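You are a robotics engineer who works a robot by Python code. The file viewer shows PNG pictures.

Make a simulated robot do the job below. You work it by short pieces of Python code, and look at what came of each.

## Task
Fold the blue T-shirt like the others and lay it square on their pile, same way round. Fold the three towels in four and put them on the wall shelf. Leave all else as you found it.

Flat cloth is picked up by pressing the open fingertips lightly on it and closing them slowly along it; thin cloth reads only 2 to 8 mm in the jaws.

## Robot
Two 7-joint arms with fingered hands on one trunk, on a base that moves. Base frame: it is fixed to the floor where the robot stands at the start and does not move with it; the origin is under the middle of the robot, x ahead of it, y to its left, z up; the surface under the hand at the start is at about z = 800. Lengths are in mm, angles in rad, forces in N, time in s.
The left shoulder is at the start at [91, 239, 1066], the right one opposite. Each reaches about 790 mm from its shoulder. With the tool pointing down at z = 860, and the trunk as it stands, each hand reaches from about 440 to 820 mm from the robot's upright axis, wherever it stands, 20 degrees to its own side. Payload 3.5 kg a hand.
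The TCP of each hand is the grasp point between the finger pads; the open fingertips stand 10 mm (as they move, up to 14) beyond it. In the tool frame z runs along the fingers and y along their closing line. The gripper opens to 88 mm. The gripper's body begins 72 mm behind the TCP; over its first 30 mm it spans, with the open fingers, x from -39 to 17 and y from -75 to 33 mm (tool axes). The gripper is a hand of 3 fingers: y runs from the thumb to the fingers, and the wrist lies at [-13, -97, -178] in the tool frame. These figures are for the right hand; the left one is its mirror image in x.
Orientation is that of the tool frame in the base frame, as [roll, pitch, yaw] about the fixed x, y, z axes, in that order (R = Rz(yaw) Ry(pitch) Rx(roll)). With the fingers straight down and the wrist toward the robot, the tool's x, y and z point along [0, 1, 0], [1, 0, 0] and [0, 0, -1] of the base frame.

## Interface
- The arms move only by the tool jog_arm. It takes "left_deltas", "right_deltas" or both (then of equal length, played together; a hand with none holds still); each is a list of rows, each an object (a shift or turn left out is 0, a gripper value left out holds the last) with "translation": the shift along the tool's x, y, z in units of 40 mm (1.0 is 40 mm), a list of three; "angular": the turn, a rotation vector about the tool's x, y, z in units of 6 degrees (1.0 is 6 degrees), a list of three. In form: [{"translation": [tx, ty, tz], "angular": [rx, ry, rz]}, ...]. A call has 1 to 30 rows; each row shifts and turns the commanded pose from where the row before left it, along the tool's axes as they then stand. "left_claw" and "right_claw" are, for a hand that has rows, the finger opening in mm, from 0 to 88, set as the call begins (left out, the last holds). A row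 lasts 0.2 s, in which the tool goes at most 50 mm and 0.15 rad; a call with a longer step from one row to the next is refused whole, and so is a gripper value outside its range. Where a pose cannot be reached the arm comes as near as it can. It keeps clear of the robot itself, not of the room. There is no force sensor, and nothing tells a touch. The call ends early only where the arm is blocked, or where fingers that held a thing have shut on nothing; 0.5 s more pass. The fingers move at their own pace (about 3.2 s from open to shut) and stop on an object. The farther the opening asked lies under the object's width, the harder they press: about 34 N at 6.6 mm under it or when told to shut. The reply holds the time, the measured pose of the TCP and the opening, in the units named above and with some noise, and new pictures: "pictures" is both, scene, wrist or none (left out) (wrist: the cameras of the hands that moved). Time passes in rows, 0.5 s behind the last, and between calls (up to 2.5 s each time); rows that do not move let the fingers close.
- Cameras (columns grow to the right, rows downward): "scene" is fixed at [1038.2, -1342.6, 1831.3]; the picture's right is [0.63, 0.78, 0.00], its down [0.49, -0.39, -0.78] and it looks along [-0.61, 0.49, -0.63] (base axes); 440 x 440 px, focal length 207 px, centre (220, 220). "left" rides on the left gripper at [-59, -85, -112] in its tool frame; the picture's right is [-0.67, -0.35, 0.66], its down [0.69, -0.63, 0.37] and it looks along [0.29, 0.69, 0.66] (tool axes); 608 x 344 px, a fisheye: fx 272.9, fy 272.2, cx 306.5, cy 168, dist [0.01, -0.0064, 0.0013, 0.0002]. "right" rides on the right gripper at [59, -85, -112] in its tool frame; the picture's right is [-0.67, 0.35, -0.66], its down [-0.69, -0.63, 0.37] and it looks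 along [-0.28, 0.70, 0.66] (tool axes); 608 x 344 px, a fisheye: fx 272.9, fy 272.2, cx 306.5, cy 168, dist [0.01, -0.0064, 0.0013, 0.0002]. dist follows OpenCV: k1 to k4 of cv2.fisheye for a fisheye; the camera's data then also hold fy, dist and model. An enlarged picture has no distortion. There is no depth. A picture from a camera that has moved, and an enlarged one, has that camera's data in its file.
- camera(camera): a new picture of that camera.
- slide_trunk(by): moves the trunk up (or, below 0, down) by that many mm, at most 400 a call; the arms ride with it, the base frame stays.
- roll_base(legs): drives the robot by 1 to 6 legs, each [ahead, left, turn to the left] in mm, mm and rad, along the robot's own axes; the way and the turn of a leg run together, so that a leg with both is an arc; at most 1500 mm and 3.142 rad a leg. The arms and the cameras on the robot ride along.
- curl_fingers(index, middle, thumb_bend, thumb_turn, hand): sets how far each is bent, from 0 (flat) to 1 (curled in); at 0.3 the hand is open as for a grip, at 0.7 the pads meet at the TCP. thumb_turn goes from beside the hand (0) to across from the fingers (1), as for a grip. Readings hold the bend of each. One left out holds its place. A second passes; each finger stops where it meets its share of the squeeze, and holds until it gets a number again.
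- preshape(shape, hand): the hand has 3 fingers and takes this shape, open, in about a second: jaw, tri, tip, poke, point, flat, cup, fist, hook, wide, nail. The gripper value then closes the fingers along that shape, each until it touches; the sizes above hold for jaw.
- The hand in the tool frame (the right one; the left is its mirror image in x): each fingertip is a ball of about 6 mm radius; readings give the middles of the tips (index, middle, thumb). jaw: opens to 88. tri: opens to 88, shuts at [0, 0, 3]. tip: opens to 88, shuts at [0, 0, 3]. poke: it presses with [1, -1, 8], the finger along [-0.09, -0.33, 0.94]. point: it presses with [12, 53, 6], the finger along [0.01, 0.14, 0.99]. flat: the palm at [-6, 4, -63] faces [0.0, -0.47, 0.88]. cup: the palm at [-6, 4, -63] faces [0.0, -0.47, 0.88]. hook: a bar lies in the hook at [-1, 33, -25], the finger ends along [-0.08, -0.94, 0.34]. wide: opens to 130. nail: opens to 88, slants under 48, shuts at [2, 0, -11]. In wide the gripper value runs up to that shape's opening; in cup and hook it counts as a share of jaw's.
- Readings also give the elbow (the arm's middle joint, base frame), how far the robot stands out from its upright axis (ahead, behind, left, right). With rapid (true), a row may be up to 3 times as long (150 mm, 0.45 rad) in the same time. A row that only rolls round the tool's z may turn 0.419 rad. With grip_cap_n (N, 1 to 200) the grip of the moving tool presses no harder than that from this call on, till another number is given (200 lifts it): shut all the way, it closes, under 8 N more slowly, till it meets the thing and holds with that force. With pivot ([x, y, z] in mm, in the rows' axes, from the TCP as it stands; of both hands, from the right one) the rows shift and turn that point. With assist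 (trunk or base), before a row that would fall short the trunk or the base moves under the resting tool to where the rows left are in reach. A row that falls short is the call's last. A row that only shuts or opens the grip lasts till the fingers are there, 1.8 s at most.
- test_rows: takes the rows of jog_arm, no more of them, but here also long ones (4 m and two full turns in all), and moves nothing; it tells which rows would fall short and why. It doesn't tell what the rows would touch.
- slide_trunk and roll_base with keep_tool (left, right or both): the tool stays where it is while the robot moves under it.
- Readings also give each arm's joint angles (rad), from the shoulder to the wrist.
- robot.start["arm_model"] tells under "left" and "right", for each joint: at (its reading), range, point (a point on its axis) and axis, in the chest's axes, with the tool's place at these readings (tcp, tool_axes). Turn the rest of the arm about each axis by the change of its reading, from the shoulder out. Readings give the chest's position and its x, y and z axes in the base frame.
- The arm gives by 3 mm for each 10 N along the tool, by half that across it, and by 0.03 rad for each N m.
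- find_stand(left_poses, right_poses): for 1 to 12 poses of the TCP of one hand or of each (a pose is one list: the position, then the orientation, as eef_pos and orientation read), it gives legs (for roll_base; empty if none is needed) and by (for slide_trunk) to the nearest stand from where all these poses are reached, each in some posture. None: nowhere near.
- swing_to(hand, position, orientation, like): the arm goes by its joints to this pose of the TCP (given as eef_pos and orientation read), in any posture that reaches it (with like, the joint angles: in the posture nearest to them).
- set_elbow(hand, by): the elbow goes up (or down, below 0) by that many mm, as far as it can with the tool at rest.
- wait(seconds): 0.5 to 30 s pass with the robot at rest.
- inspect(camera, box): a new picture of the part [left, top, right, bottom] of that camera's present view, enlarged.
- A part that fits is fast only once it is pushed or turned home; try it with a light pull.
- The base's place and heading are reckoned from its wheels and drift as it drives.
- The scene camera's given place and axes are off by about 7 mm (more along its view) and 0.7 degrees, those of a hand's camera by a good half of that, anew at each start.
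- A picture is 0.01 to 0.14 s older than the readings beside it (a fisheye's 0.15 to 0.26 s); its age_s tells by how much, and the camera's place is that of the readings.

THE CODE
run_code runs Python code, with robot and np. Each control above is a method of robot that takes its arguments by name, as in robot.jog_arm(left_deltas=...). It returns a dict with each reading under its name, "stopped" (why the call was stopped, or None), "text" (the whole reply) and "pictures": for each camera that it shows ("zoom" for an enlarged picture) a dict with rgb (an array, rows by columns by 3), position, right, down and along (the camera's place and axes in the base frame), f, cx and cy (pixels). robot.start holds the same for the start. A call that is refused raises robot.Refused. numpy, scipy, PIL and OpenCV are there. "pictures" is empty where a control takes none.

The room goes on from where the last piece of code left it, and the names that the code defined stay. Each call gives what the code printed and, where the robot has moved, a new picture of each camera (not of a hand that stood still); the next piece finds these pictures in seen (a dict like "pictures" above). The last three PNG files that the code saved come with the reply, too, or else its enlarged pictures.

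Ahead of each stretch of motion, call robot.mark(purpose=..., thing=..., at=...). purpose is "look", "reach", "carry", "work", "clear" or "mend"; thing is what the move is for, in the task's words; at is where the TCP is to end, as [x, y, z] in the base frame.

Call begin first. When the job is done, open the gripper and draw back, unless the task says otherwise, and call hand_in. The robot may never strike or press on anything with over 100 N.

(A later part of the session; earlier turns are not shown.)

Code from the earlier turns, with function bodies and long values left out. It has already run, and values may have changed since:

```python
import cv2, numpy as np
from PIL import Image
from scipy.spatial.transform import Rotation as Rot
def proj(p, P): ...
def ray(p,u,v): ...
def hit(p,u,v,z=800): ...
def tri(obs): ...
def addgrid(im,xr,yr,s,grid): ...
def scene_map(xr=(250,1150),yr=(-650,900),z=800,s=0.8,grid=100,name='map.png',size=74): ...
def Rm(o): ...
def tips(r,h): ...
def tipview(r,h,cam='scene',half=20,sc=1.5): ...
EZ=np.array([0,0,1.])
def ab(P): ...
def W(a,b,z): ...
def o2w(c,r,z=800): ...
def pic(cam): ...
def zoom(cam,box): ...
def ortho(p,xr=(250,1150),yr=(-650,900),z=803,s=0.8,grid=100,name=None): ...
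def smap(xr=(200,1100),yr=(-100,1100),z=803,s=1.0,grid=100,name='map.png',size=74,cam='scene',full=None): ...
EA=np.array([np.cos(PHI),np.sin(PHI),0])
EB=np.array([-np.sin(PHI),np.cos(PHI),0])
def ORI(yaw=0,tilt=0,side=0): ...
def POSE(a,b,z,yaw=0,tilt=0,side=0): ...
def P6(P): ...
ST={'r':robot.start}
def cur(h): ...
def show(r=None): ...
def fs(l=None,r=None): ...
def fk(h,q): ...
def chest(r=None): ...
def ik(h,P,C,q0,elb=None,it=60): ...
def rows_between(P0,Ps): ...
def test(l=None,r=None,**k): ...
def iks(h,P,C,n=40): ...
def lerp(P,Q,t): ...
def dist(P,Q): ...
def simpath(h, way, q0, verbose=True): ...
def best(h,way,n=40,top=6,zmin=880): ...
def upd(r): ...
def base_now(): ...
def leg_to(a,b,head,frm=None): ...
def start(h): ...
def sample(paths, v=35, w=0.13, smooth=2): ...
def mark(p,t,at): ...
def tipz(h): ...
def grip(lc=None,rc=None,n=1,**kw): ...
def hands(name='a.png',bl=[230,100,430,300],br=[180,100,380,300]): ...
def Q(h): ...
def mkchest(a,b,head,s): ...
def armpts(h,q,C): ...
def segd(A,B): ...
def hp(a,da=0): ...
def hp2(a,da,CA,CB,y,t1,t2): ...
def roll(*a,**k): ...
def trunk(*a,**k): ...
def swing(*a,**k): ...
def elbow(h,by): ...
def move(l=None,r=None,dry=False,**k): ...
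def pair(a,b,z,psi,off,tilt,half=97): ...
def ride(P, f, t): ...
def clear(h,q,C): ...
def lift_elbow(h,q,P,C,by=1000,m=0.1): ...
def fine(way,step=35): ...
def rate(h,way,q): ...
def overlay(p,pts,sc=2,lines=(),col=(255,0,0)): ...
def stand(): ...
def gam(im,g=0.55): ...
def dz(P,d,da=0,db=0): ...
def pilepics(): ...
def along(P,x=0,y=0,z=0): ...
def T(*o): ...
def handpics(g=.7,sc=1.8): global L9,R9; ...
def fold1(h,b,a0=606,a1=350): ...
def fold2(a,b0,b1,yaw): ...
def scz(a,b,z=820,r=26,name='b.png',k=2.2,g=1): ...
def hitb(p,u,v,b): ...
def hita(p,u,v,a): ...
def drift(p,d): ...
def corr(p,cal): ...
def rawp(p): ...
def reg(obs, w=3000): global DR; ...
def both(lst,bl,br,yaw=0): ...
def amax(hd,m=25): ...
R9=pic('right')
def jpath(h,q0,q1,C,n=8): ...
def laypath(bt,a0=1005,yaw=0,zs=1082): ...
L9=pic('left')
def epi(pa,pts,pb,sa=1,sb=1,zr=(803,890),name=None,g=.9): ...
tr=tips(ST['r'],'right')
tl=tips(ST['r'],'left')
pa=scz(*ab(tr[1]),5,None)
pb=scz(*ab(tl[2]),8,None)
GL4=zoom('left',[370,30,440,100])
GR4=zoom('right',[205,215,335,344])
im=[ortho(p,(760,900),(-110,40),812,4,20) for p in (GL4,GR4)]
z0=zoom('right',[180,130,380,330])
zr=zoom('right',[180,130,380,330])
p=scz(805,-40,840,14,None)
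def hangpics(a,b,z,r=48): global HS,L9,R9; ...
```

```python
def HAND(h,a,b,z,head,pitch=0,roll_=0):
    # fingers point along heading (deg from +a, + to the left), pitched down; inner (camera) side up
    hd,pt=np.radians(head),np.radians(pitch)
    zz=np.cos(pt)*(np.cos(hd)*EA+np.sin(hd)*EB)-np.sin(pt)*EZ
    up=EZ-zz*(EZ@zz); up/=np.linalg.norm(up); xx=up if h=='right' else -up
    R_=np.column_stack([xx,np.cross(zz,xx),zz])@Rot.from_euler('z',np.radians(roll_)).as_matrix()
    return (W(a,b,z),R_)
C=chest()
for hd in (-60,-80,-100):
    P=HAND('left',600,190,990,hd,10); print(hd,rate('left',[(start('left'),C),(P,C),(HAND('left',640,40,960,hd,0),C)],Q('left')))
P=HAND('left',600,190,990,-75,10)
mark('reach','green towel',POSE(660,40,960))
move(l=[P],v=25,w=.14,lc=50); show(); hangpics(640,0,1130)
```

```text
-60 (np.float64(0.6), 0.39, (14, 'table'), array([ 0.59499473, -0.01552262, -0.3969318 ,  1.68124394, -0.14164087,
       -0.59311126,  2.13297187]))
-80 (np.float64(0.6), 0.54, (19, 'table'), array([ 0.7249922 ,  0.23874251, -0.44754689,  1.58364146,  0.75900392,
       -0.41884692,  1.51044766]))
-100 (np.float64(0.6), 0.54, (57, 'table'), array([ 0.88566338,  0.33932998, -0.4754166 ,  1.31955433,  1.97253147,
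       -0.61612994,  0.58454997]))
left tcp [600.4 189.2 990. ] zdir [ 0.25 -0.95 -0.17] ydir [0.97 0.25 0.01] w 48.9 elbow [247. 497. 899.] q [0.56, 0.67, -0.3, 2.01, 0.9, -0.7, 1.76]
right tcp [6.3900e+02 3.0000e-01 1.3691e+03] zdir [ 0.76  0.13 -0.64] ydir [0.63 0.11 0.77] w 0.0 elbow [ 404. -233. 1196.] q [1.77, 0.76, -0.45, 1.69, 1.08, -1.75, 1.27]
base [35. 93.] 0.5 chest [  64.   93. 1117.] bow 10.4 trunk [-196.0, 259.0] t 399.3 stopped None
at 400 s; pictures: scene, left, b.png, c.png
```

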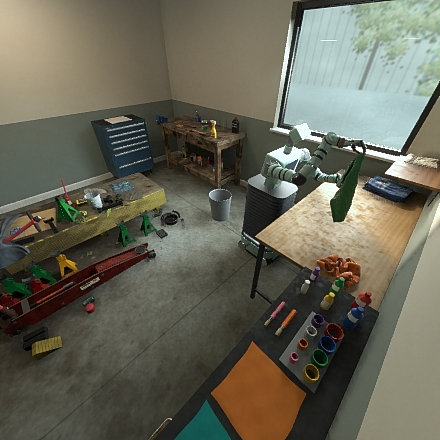

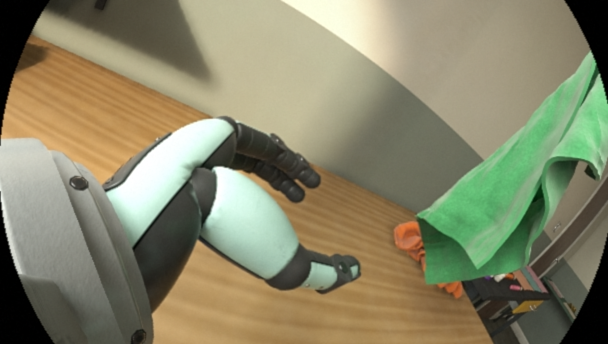

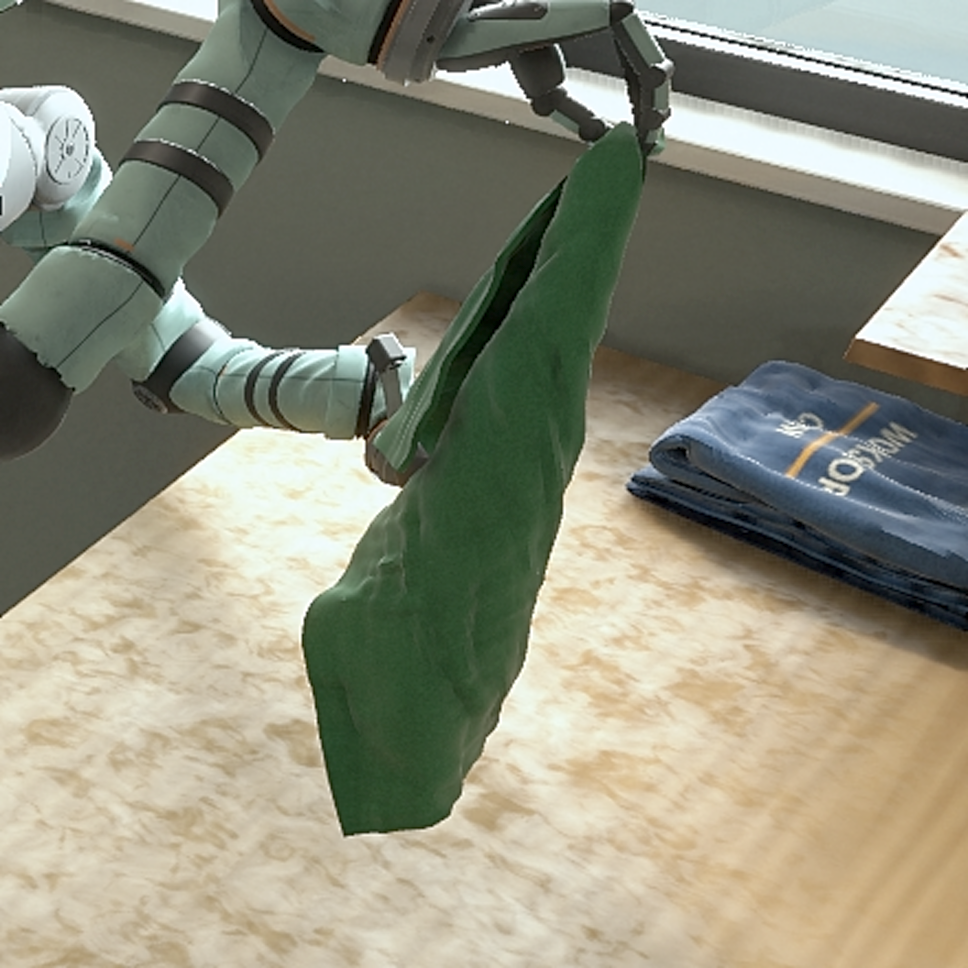

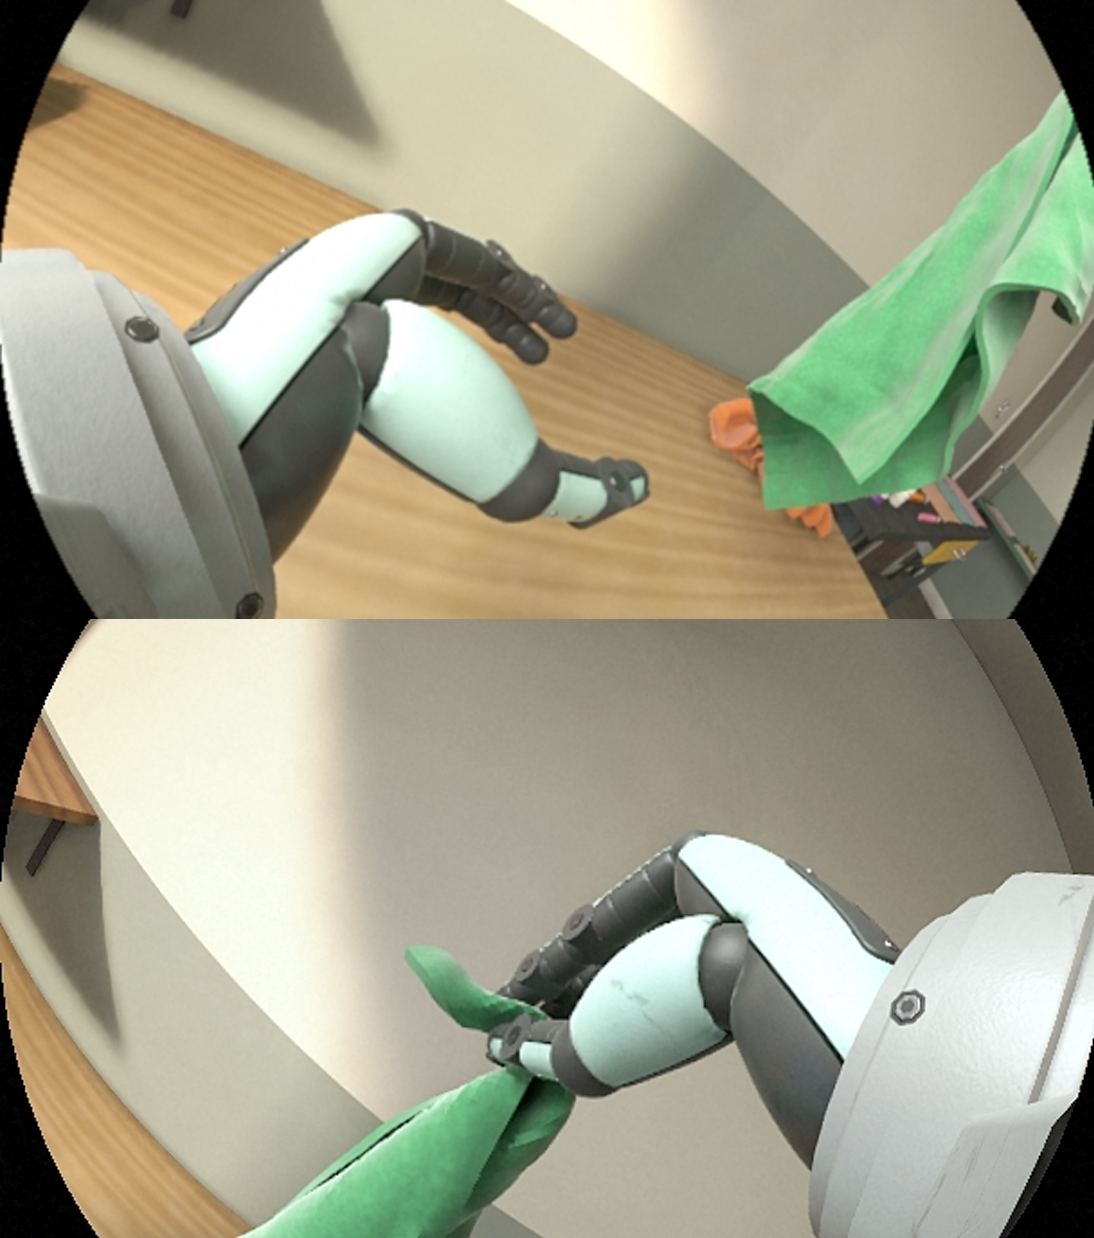

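```python
print('C',T((L9,765/1.8,508/1.8),(HS,345/2.2,833/2.2)),'B',T((L9,1078/1.8,322/1.8),(HS,400/2.2,470/2.2)))
d=ray(L9,860/1.8,480/1.8); o=L9['position']; A0=cur('right')[0]
for t in (150,180,210,240,270): print(t,ab(o+d*t).round(),np.linalg.norm(o+d*t-A0).round())
C=chest(); PR=POSE(650,10,1460,-22,55); PL=HAND('left',560,150,1075,-55,10)
print(rate('right',[(start('right'),C),(PR,C)],Q('right')),rate('left',[(start('left'),C),(PL,C),(HAND('left',640,40,1050,-45,10),C)],Q('left')))
move([PL],[PR],v=14,w=.07,hold=5); show(); hangpics(650,10,1200)
```

```text
C ([664.0, -79.0, 902.0], 1.7) B ([601.0, -100.0, 1171.0], 6.8)
150 [ 548.  129. 1032.] 372.0
180 [ 558.  102. 1025.] 368.0
210 [ 569.   75. 1018.] 365.0
240 [ 580.   47. 1011.] 366.0
270 [ 591.   20. 1004.] 368.0
(np.float64(0.1), 0.8, (302, 'table'), array([ 2.16886345,  0.49326087, -0.6809814 ,  1.13254172,  0.7695722 ,
       -2.05278022,  1.50449461])) (np.float64(0.1), 0.18, (13, 'table'), array([ 0.87035716, -0.01499653, -0.48993048,  1.81159178, -0.07541867,
       -1.40047456,  2.49863353]))
left elbow risk [275. 375. 862.]
Traceback (most recent call last):
  File "code151", line 6, in <module>
    move([PL],[PR],v=14,w=.07,hold=5); show(); hangpics(650,10,1200)
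    ~~~~^^^^^^^^^^^^^^^^^^^^^^^^^^^^^
  File "code45", line 11, in move
    if not dry and not k.get('force'): raise RuntimeError('elbow; nothing moved')
                                       ^^^^^^^^^^^^^^^^^^^^^^^^^^^^^^^^^^^^^^^^^^
RuntimeError: elbow; nothing moved
at 400 s; pictures: none, as the robot has not moved
```

```python
trunk(100); show()
C=chest(); PR=POSE(630,10,1475,-25,52); PL=HAND('left',545,160,1110,-60,8)
print(rate('right',[(start('right'),C),(PR,C)],Q('right')),rate('left',[(start('left'),C),(PL,C),(HAND('left',610,70,1100,-45,5),C)],Q('left')))
move([PL],[PR],v=14,w=.07,hold=5); show(); hangpics(630,10,1230)
```

```text
left tcp [ 601.   188.7 1089.1] zdir [ 0.25 -0.95 -0.17] ydir [0.97 0.25 0.  ] w 48.9 elbow [ 232.  480. 1008.] q [0.53, 0.6, -0.34, 1.86, 0.99, -0.66, 1.61]
right tcp [6.3990e+02 2.0000e-01 1.4676e+03] zdir [ 0.76  0.13 -0.64] ydir [0.63 0.11 0.77] w 0.0 elbow [ 384. -202. 1274.] q [1.6, 0.58, -0.31, 1.58, 0.92, -1.68, 1.09]
base [35. 93.] 0.5 chest [  31.   93. 1220.] bow 4.1 trunk [-296.0, 159.0] t 403.1 stopped None
(np.float64(0.1), 0.64, (407, 'table'), array([ 1.78288608,  0.32725747, -0.47581136,  1.33147358,  0.55393754,
       -2.21938759,  1.53675944])) (np.float64(0.1), 0.16, (124, 'table'), array([ 0.45889973, -0.23942899, -0.32613784,  1.78596605, -0.33940916,
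       -0.89230301,  2.13624514]))
left tcp [ 544.8  160.3 1111.6] zdir [ 0.5  -0.86 -0.14] ydir [0.86 0.5  0.  ] w 48.9 elbow [181. 379. 940.] q [0.34, 0.2, -0.27, 2.2, 0.42, -1.08, 1.96]
right tcp [ 628.7   10.5 1476.5] zdir [ 0.71 -0.34 -0.62] ydir [ 0.56 -0.26  0.79] w 0.0 elbow [ 383. -105. 1303.] q [1.78, 0.32, -0.46, 1.34, 0.54, -2.24, 1.52]
base [35. 93.] 0.5 chest [  31.   93. 1220.] bow 4.1 trunk [-296.0, 159.0] t 406.3 stopped None
at 407 s; pictures: scene, right, left, b.png, c.png
```

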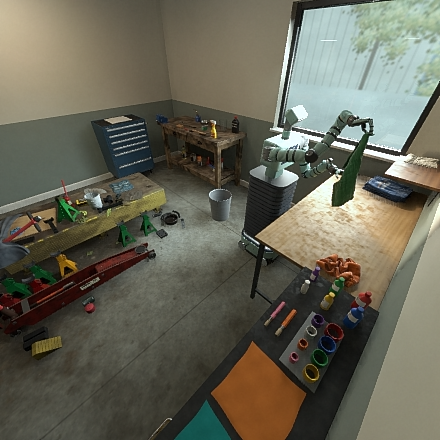

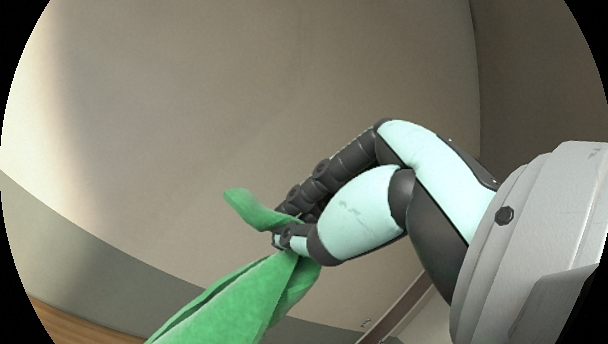

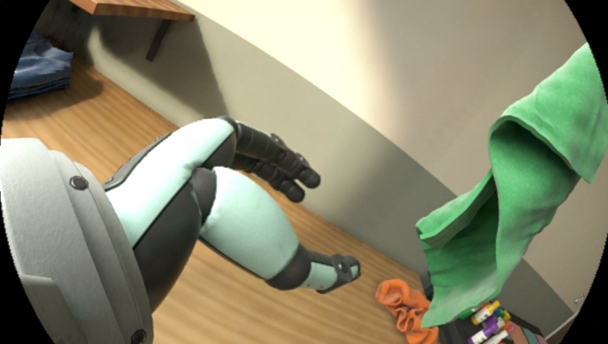

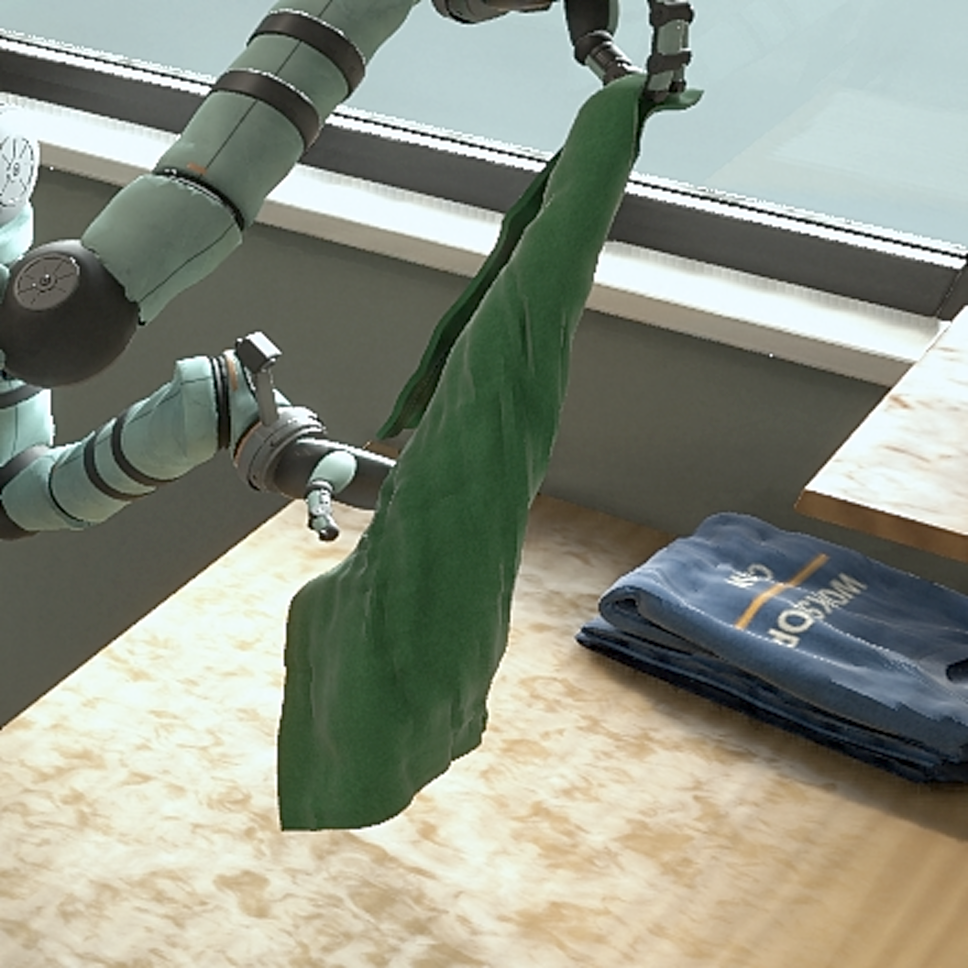

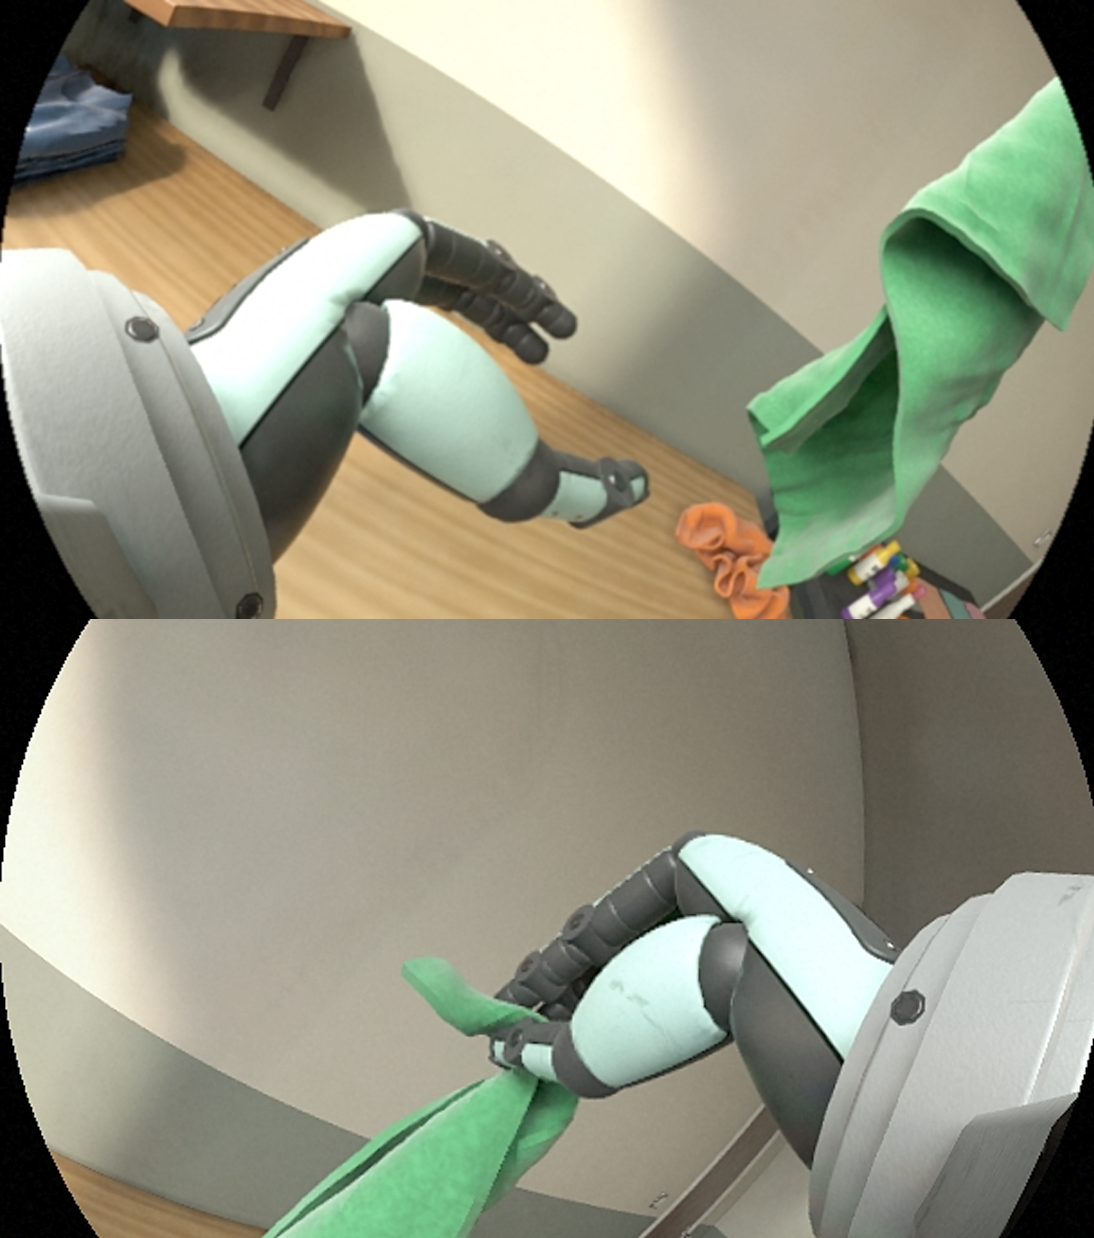

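```python
Dold=(o,d,A0)
za=zoom('left',[395,170,565,340]); robot.wait(seconds=1.5); zb=zoom('left',[395,170,565,340])
Image.fromarray(np.hstack([za['rgb'],zb['rgb']])).save('a.png')
A1=cur('right')[0]; Rz=Rot.from_euler('z',np.radians(-35)).as_matrix()
o2=A1+Rz@(o-A0); d2=Rz@d; o1=L9['position']; d1=ray(L9,765/1.8,445/1.8)
t=np.linalg.lstsq(np.column_stack([d1,-d2]),o2-o1,rcond=None)[0]; print(t,ab(o1+d1*t[0]).round(),ab(o2+d2*t[1]).round())
for t in (180,210,240,270,300): print(t,ab(o1+d1*t).round(),np.linalg.norm(o1+d1*t-A1).round())
print('C',T((L9,758/1.8,587/1.8),(HS,281/2.2,829/2.2)),'fold',T((L9,749/1.8,408/1.8),(HS,485/2.2,735/2.2)))
```

```text
[251.3148279  279.68021612] [ 599.   45. 1111.] [ 598.   45. 1110.]
180 [ 548.   91. 1132.] 363.0
210 [ 569.   71. 1123.] 363.0
240 [ 591.   52. 1115.] 366.0
270 [ 612.   33. 1106.] 372.0
300 [ 633.   13. 1097.] 379.0
C ([615.0, -80.0, 1009.0], 0.5) fold ([690.0, -4.0, 1088.0], 3.1)
at 411 s; pictures: scene, a.png
```

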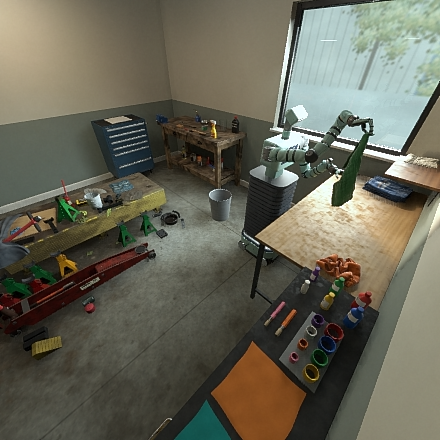

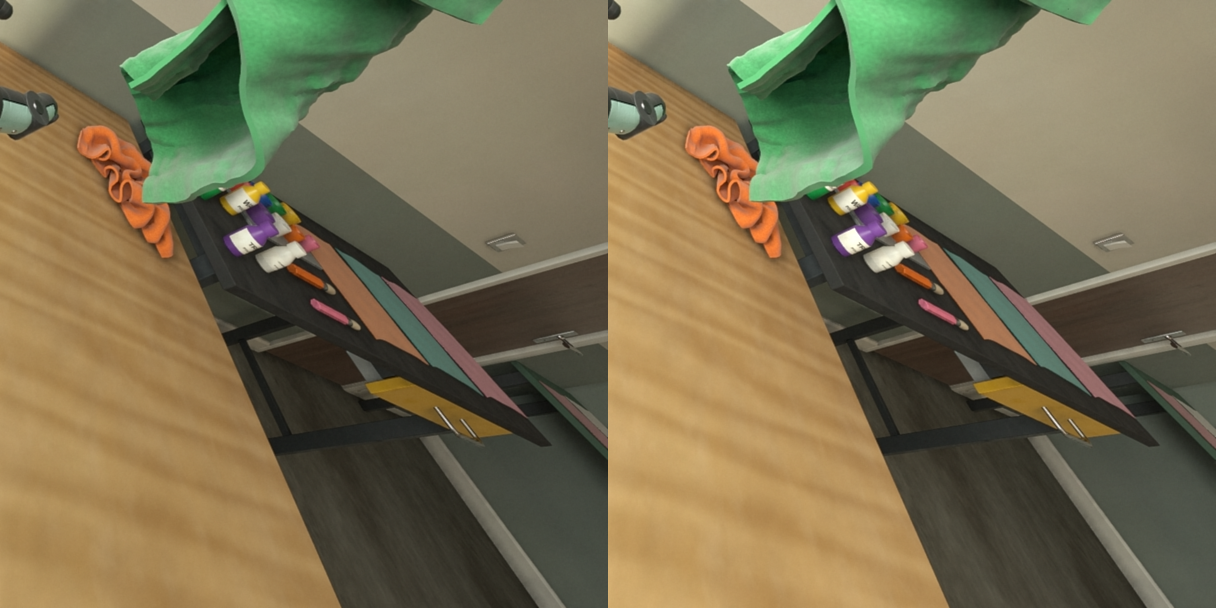

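```python
Lprev=zoom('left',[380,170,500,290]); G=HAND('left',619,30,1134,-44,2); C=chest()
print(rate('left',[(start('left'),C),(along(G,z=-60),C),(G,C)],Q('left')))
move(l=[along(G,z=-58)],v=22,w=.1,lc=44); show()
Lnow=zoom('left',[310,150,470,310]); Image.fromarray(np.hstack([Lprev['rgb'],overlay(Lnow,[W(599,45,1111),G[0]],1)])).save('a.png'); scz(620,30,1120,18,g=.7);
```

```text
(np.float64(0.1), 0.07, (126, 'table'), array([ 0.56798201, -0.33548814, -0.32106051,  1.67467691, -0.48859976,
       -0.89268174,  2.2482951 ]))
left tcp [ 577.6   70.1 1138. ] zdir [ 0.72 -0.69 -0.04] ydir [ 0.69  0.72 -0.  ] w 43.9 elbow [224. 291. 960.] q [0.54, -0.04, -0.53, 1.95, -0.29, -1.2, 2.5]
right tcp [ 628.7    9.7 1476.5] zdir [ 0.71 -0.34 -0.62] ydir [ 0.56 -0.26  0.79] w 0.0 elbow [ 383. -105. 1303.] q [1.78, 0.32, -0.45, 1.34, 0.54, -2.24, 1.52]
base [35. 93.] 0.5 chest [  31.   93. 1220.] bow 4.1 trunk [-296.0, 159.0] t 412.7 stopped None
at 413 s; pictures: scene, left, a.png, b.png
```

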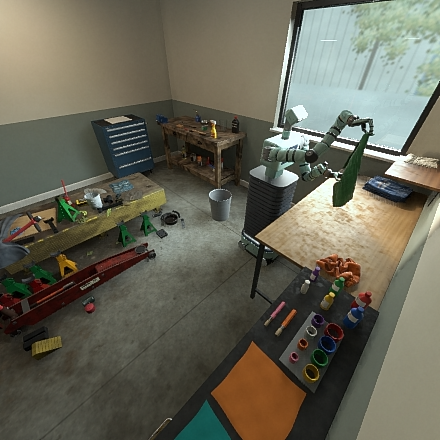

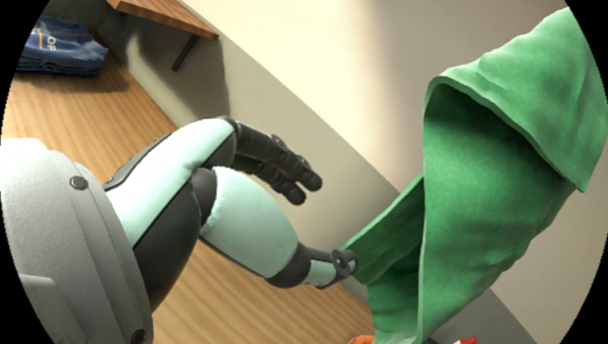

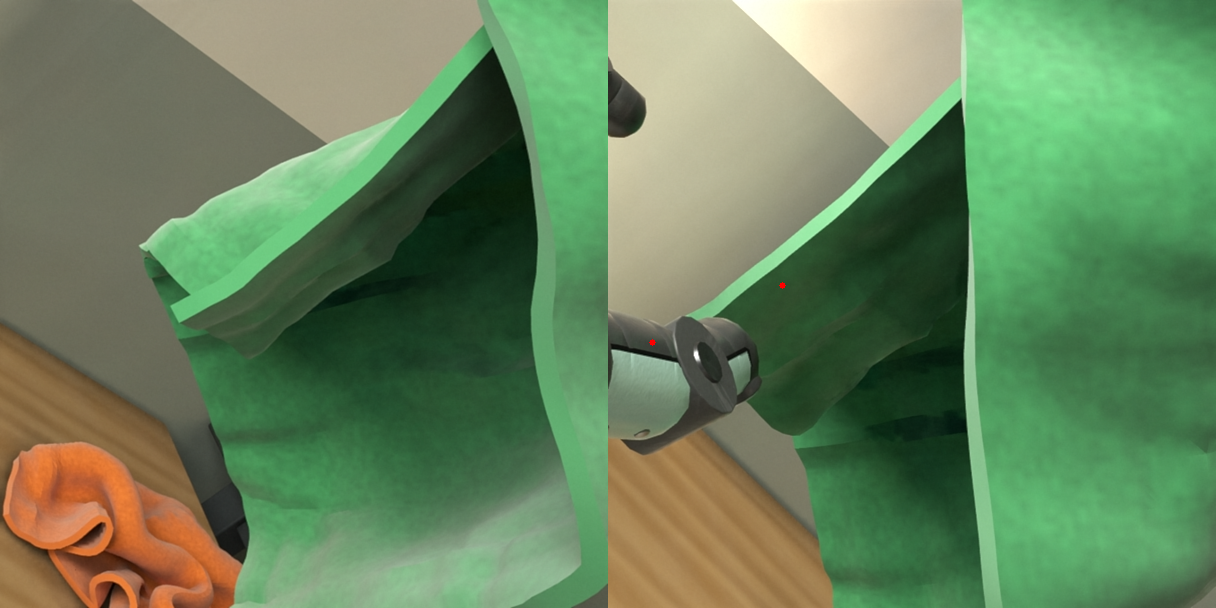

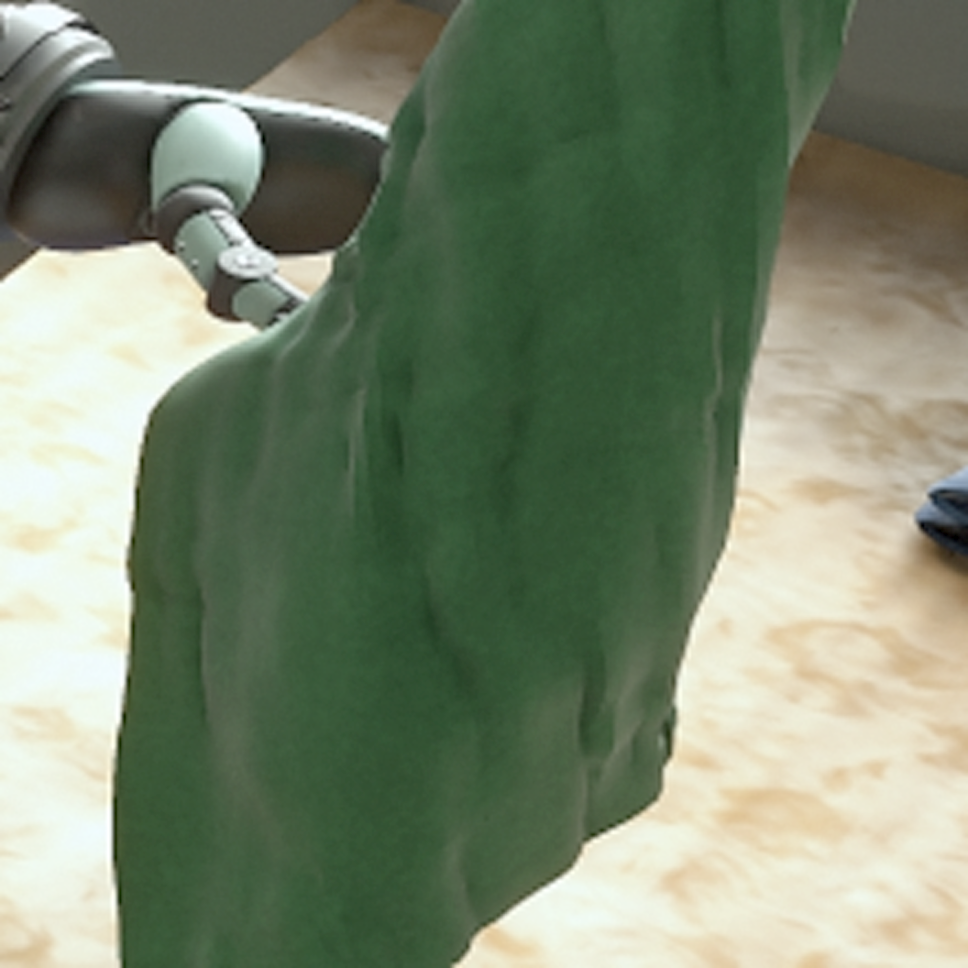

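```python
def rayplane(pa,ua,pb,u1,u2):
    n=np.cross(ray(pb,*u1),ray(pb,*u2)); o=np.asarray(pa['position']); d=ray(pa,*ua)
    return o+d*((np.asarray(pb['position'])-o)@n)/(d@n)
D=rayplane(Lprev,(176,312),Lnow,(700-608,316),(850-608,195)); E=rayplane(Lprev,(360,172),Lnow,(700-608,316),(850-608,195))
print(ab(D).round(),ab(E).round(), (G[1].T@(D-G[0])).round())
loc=G[1].T@(D-G[0]); assert abs(loc[1])<12 and abs(loc[2]+25)<14
G2=along(G,x=loc[0]-23,y=loc[1],z=loc[2]+24); print(ab(G2[0]).round())
move(l=[G2],v=14); z0=zoom('left',[270,140,450,320])
move(l=[G2],hold=7,lc=0,grip_cap_n=15); print(ST['r']['left_fingertips'],ST['r']['left_grip_width'])
z1=zoom('left',[270,140,450,320]); Image.fromarray(np.hstack([z0['rgb'],z1['rgb']])).save('a.png')
```

```text
[ 608.   41. 1108.] [ 607.   39. 1162.] [ 26.   0. -14.]
[ 626.   23. 1131.]
[[-5.6, 3.3, 3.4], [9.2, 3.1, 3.9], [-1.2, -9.1, 2.4]] 0.0
at 418 s; pictures: scene, left, a.png
```

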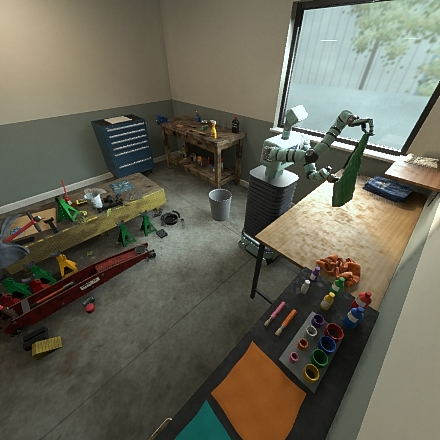

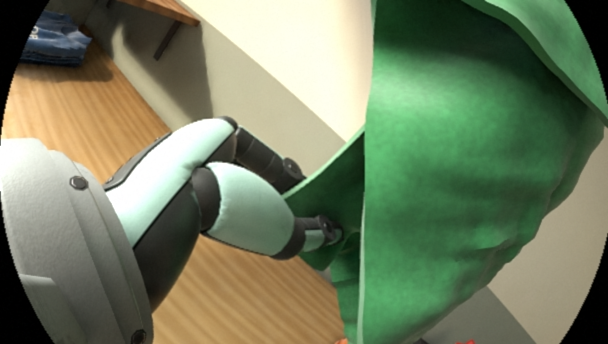

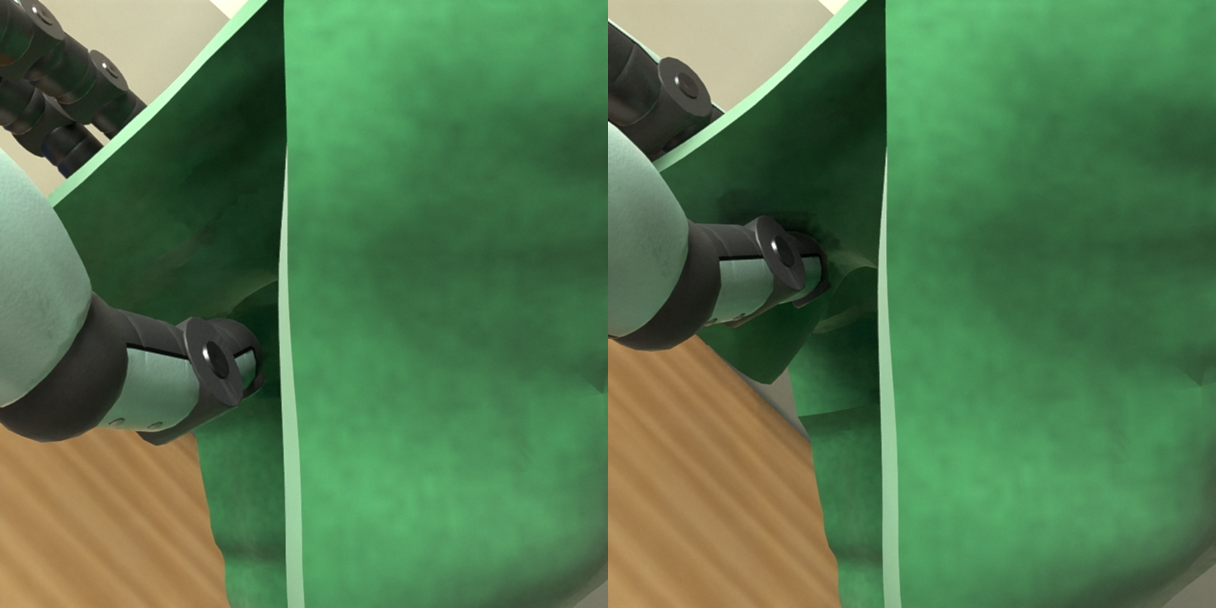

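```python
C=chest(); Ltop=POSE(630,185,1480,10,50)
def mixp(P,Q_,t,pos): return (W(*pos),lerp(P,Q_,t)[1])
L0=start('left'); R0p=start('right'); Rend=HAND('right',590,30,1240,40,15)
pl=[mixp(L0,Ltop,.25,(605,105,1200)),mixp(L0,Ltop,.6,(615,170,1350)),Ltop]
pr=[mixp(R0p,Rend,.2,(625,-60,1440)),mixp(R0p,Rend,.55,(610,-80,1330)),Rend]
Rl=HAND('right',545,15,1085,58,8)
print(rate('left',[(L0,C)]+[(P,C) for P in pl],Q('left')),rate('right',[(R0p,C)]+[(P,C) for P in pr+[Rl]],Q('right')))
mark('work','green towel',Ltop)
move(pl,pr,v=30,w=.13); show()
HS=scz(620,100,1250,48,'a.png',g=.75)
mark('reach','green towel',POSE(610,150,1080))
move(r=[along(Rend,z=-25),along(Rend,z=-60,y=-10),Rl],v=[6,20,25],rc=46,hold=6); show(); hangpics(630,185,1230)
```

```text
(np.float64(0.6), 0.27, (144, 'table'), array([ 1.70456431,  0.39815751, -0.33296024,  1.47347986,  0.66716159,
       -2.03314513,  1.3045192 ])) (np.float64(0.6), 0.3, (124, 'table'), array([ 0.33285424,  0.3985474 , -0.3886446 ,  2.17684185,  0.25491467,
       -0.96112019,  2.20979734]))
left tcp [ 629.8  185.8 1480.8] zdir [ 0.75  0.14 -0.64] ydir [0.63 0.11 0.76] w 0.0 elbow [ 384.  337. 1300.] q [1.73, 0.45, -0.4, 1.48, 0.74, -2.06, 1.37]
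right tcp [ 588.3   30.3 1242.1] zdir [ 0.74  0.62 -0.26] ydir [ 0.64 -0.77 -0.01] w 0.0 elbow [ 324. -153. 1040.] q [0.9, 0.19, -0.31, 2.12, 0.46, -1.96, 2.56]
base [35. 93.] 0.5 chest [  31.   93. 1220.] bow 4.1 trunk [-296.0, 159.0] t 422.8 stopped None
left tcp [ 630.   184.8 1481.2] zdir [ 0.75  0.14 -0.64] ydir [0.63 0.11 0.76] w 0.0 elbow [ 384.  337. 1300.] q [1.73, 0.45, -0.4, 1.48, 0.74, -2.05, 1.37]
right tcp [ 542.9   14.7 1087. ] zdir [ 0.53  0.84 -0.14] ydir [ 0.85 -0.53  0.  ] w 45.8 elbow [ 193. -275.  972.] q [0.38, 0.52, -0.47, 2.2, 0.19, -0.98, 2.4]
base [35. 93.] 0.5 chest [  31.   92. 1220.] bow 4.1 trunk [-296.0, 159.0] t 427.0 stopped None
at 428 s; pictures: scene, right, left, a.png, b.png, c.png
```

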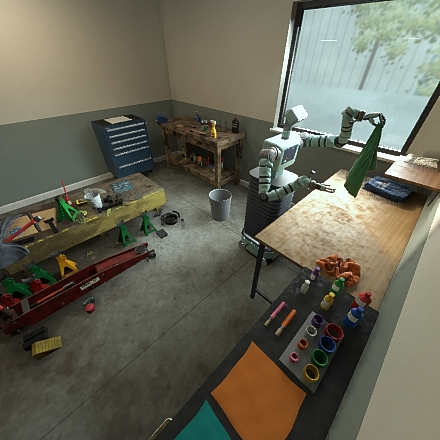

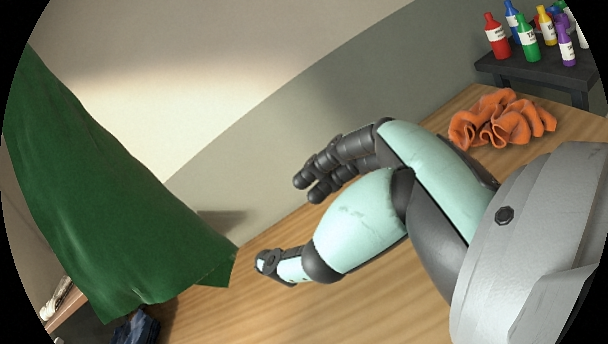

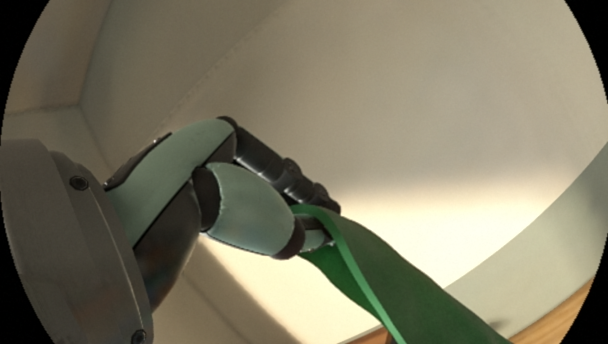

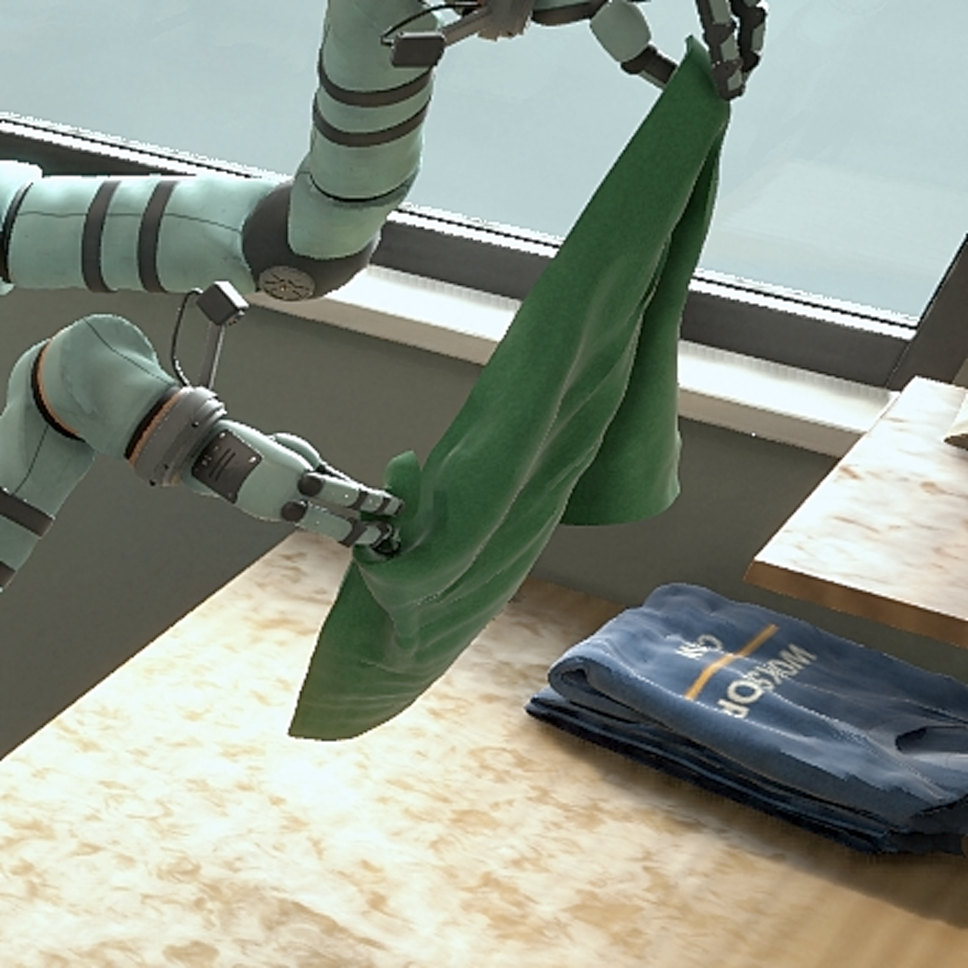

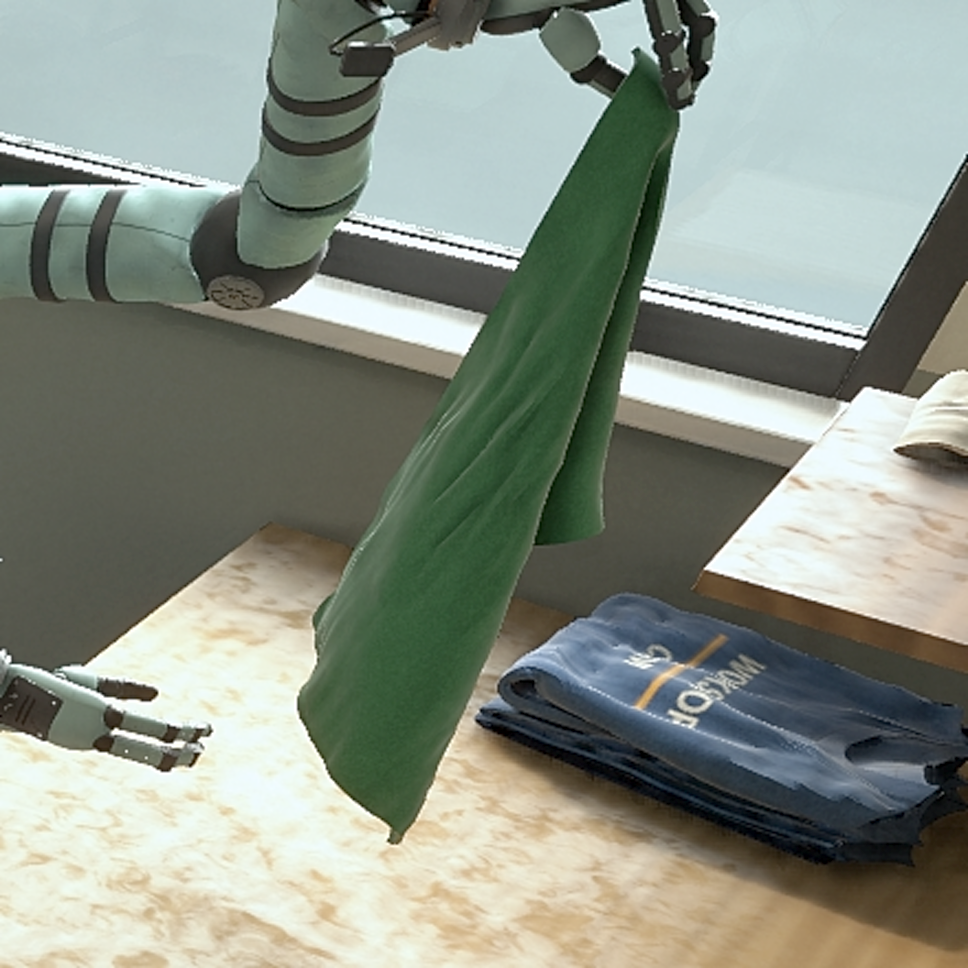

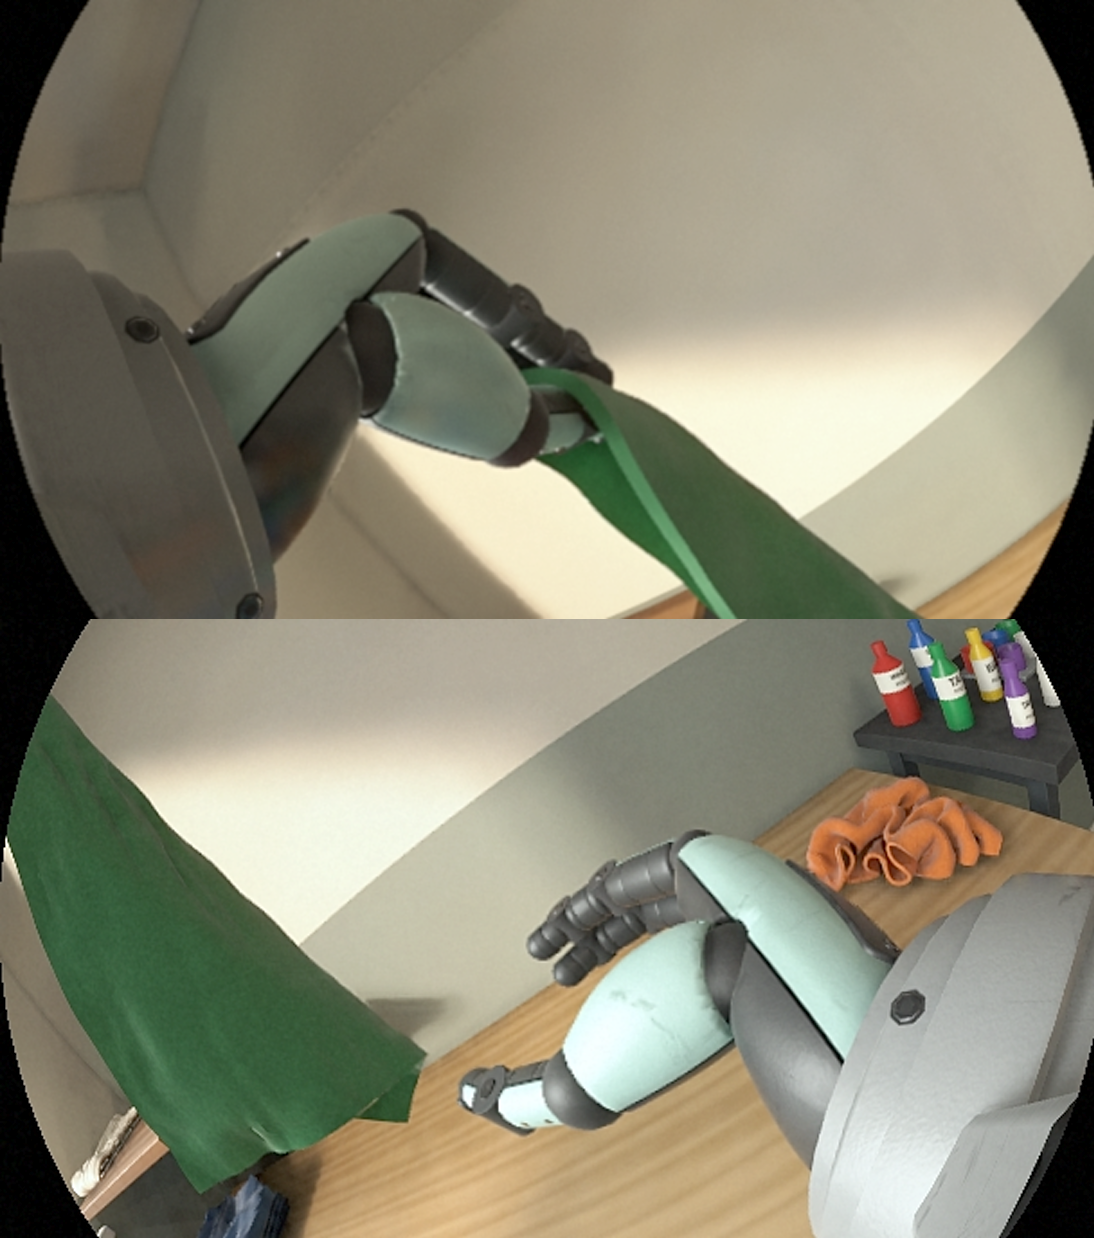

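```python
robot.wait(seconds=1.0)
zr=zoom('right',[60,170,260,344]); hs=scz(620,170,1060,20,None)
epi(hs,[],zr,1.6,1.2,name='a.png',g=.55);
print(zr['rgb'].shape)
print('A',T((R9,203/1.8,(1191-619)/1.8),(HS,315/2.2,620/2.2)),'fold',T((R9,425/1.8,(1055-619)/1.8),(HS,395/2.2,840/2.2)),'kink',T((R9,270/1.8,(1155-619)/1.8),(HS,300/2.2,700/2.2)))
```

```text
(608, 608, 3)
A ([552.0, 234.0, 1088.0], 2.2) fold ([682.0, 138.0, 1010.0], 13.3) kink ([574.0, 186.0, 1063.0], 15.3)
at 432 s; pictures: scene, a.png
```

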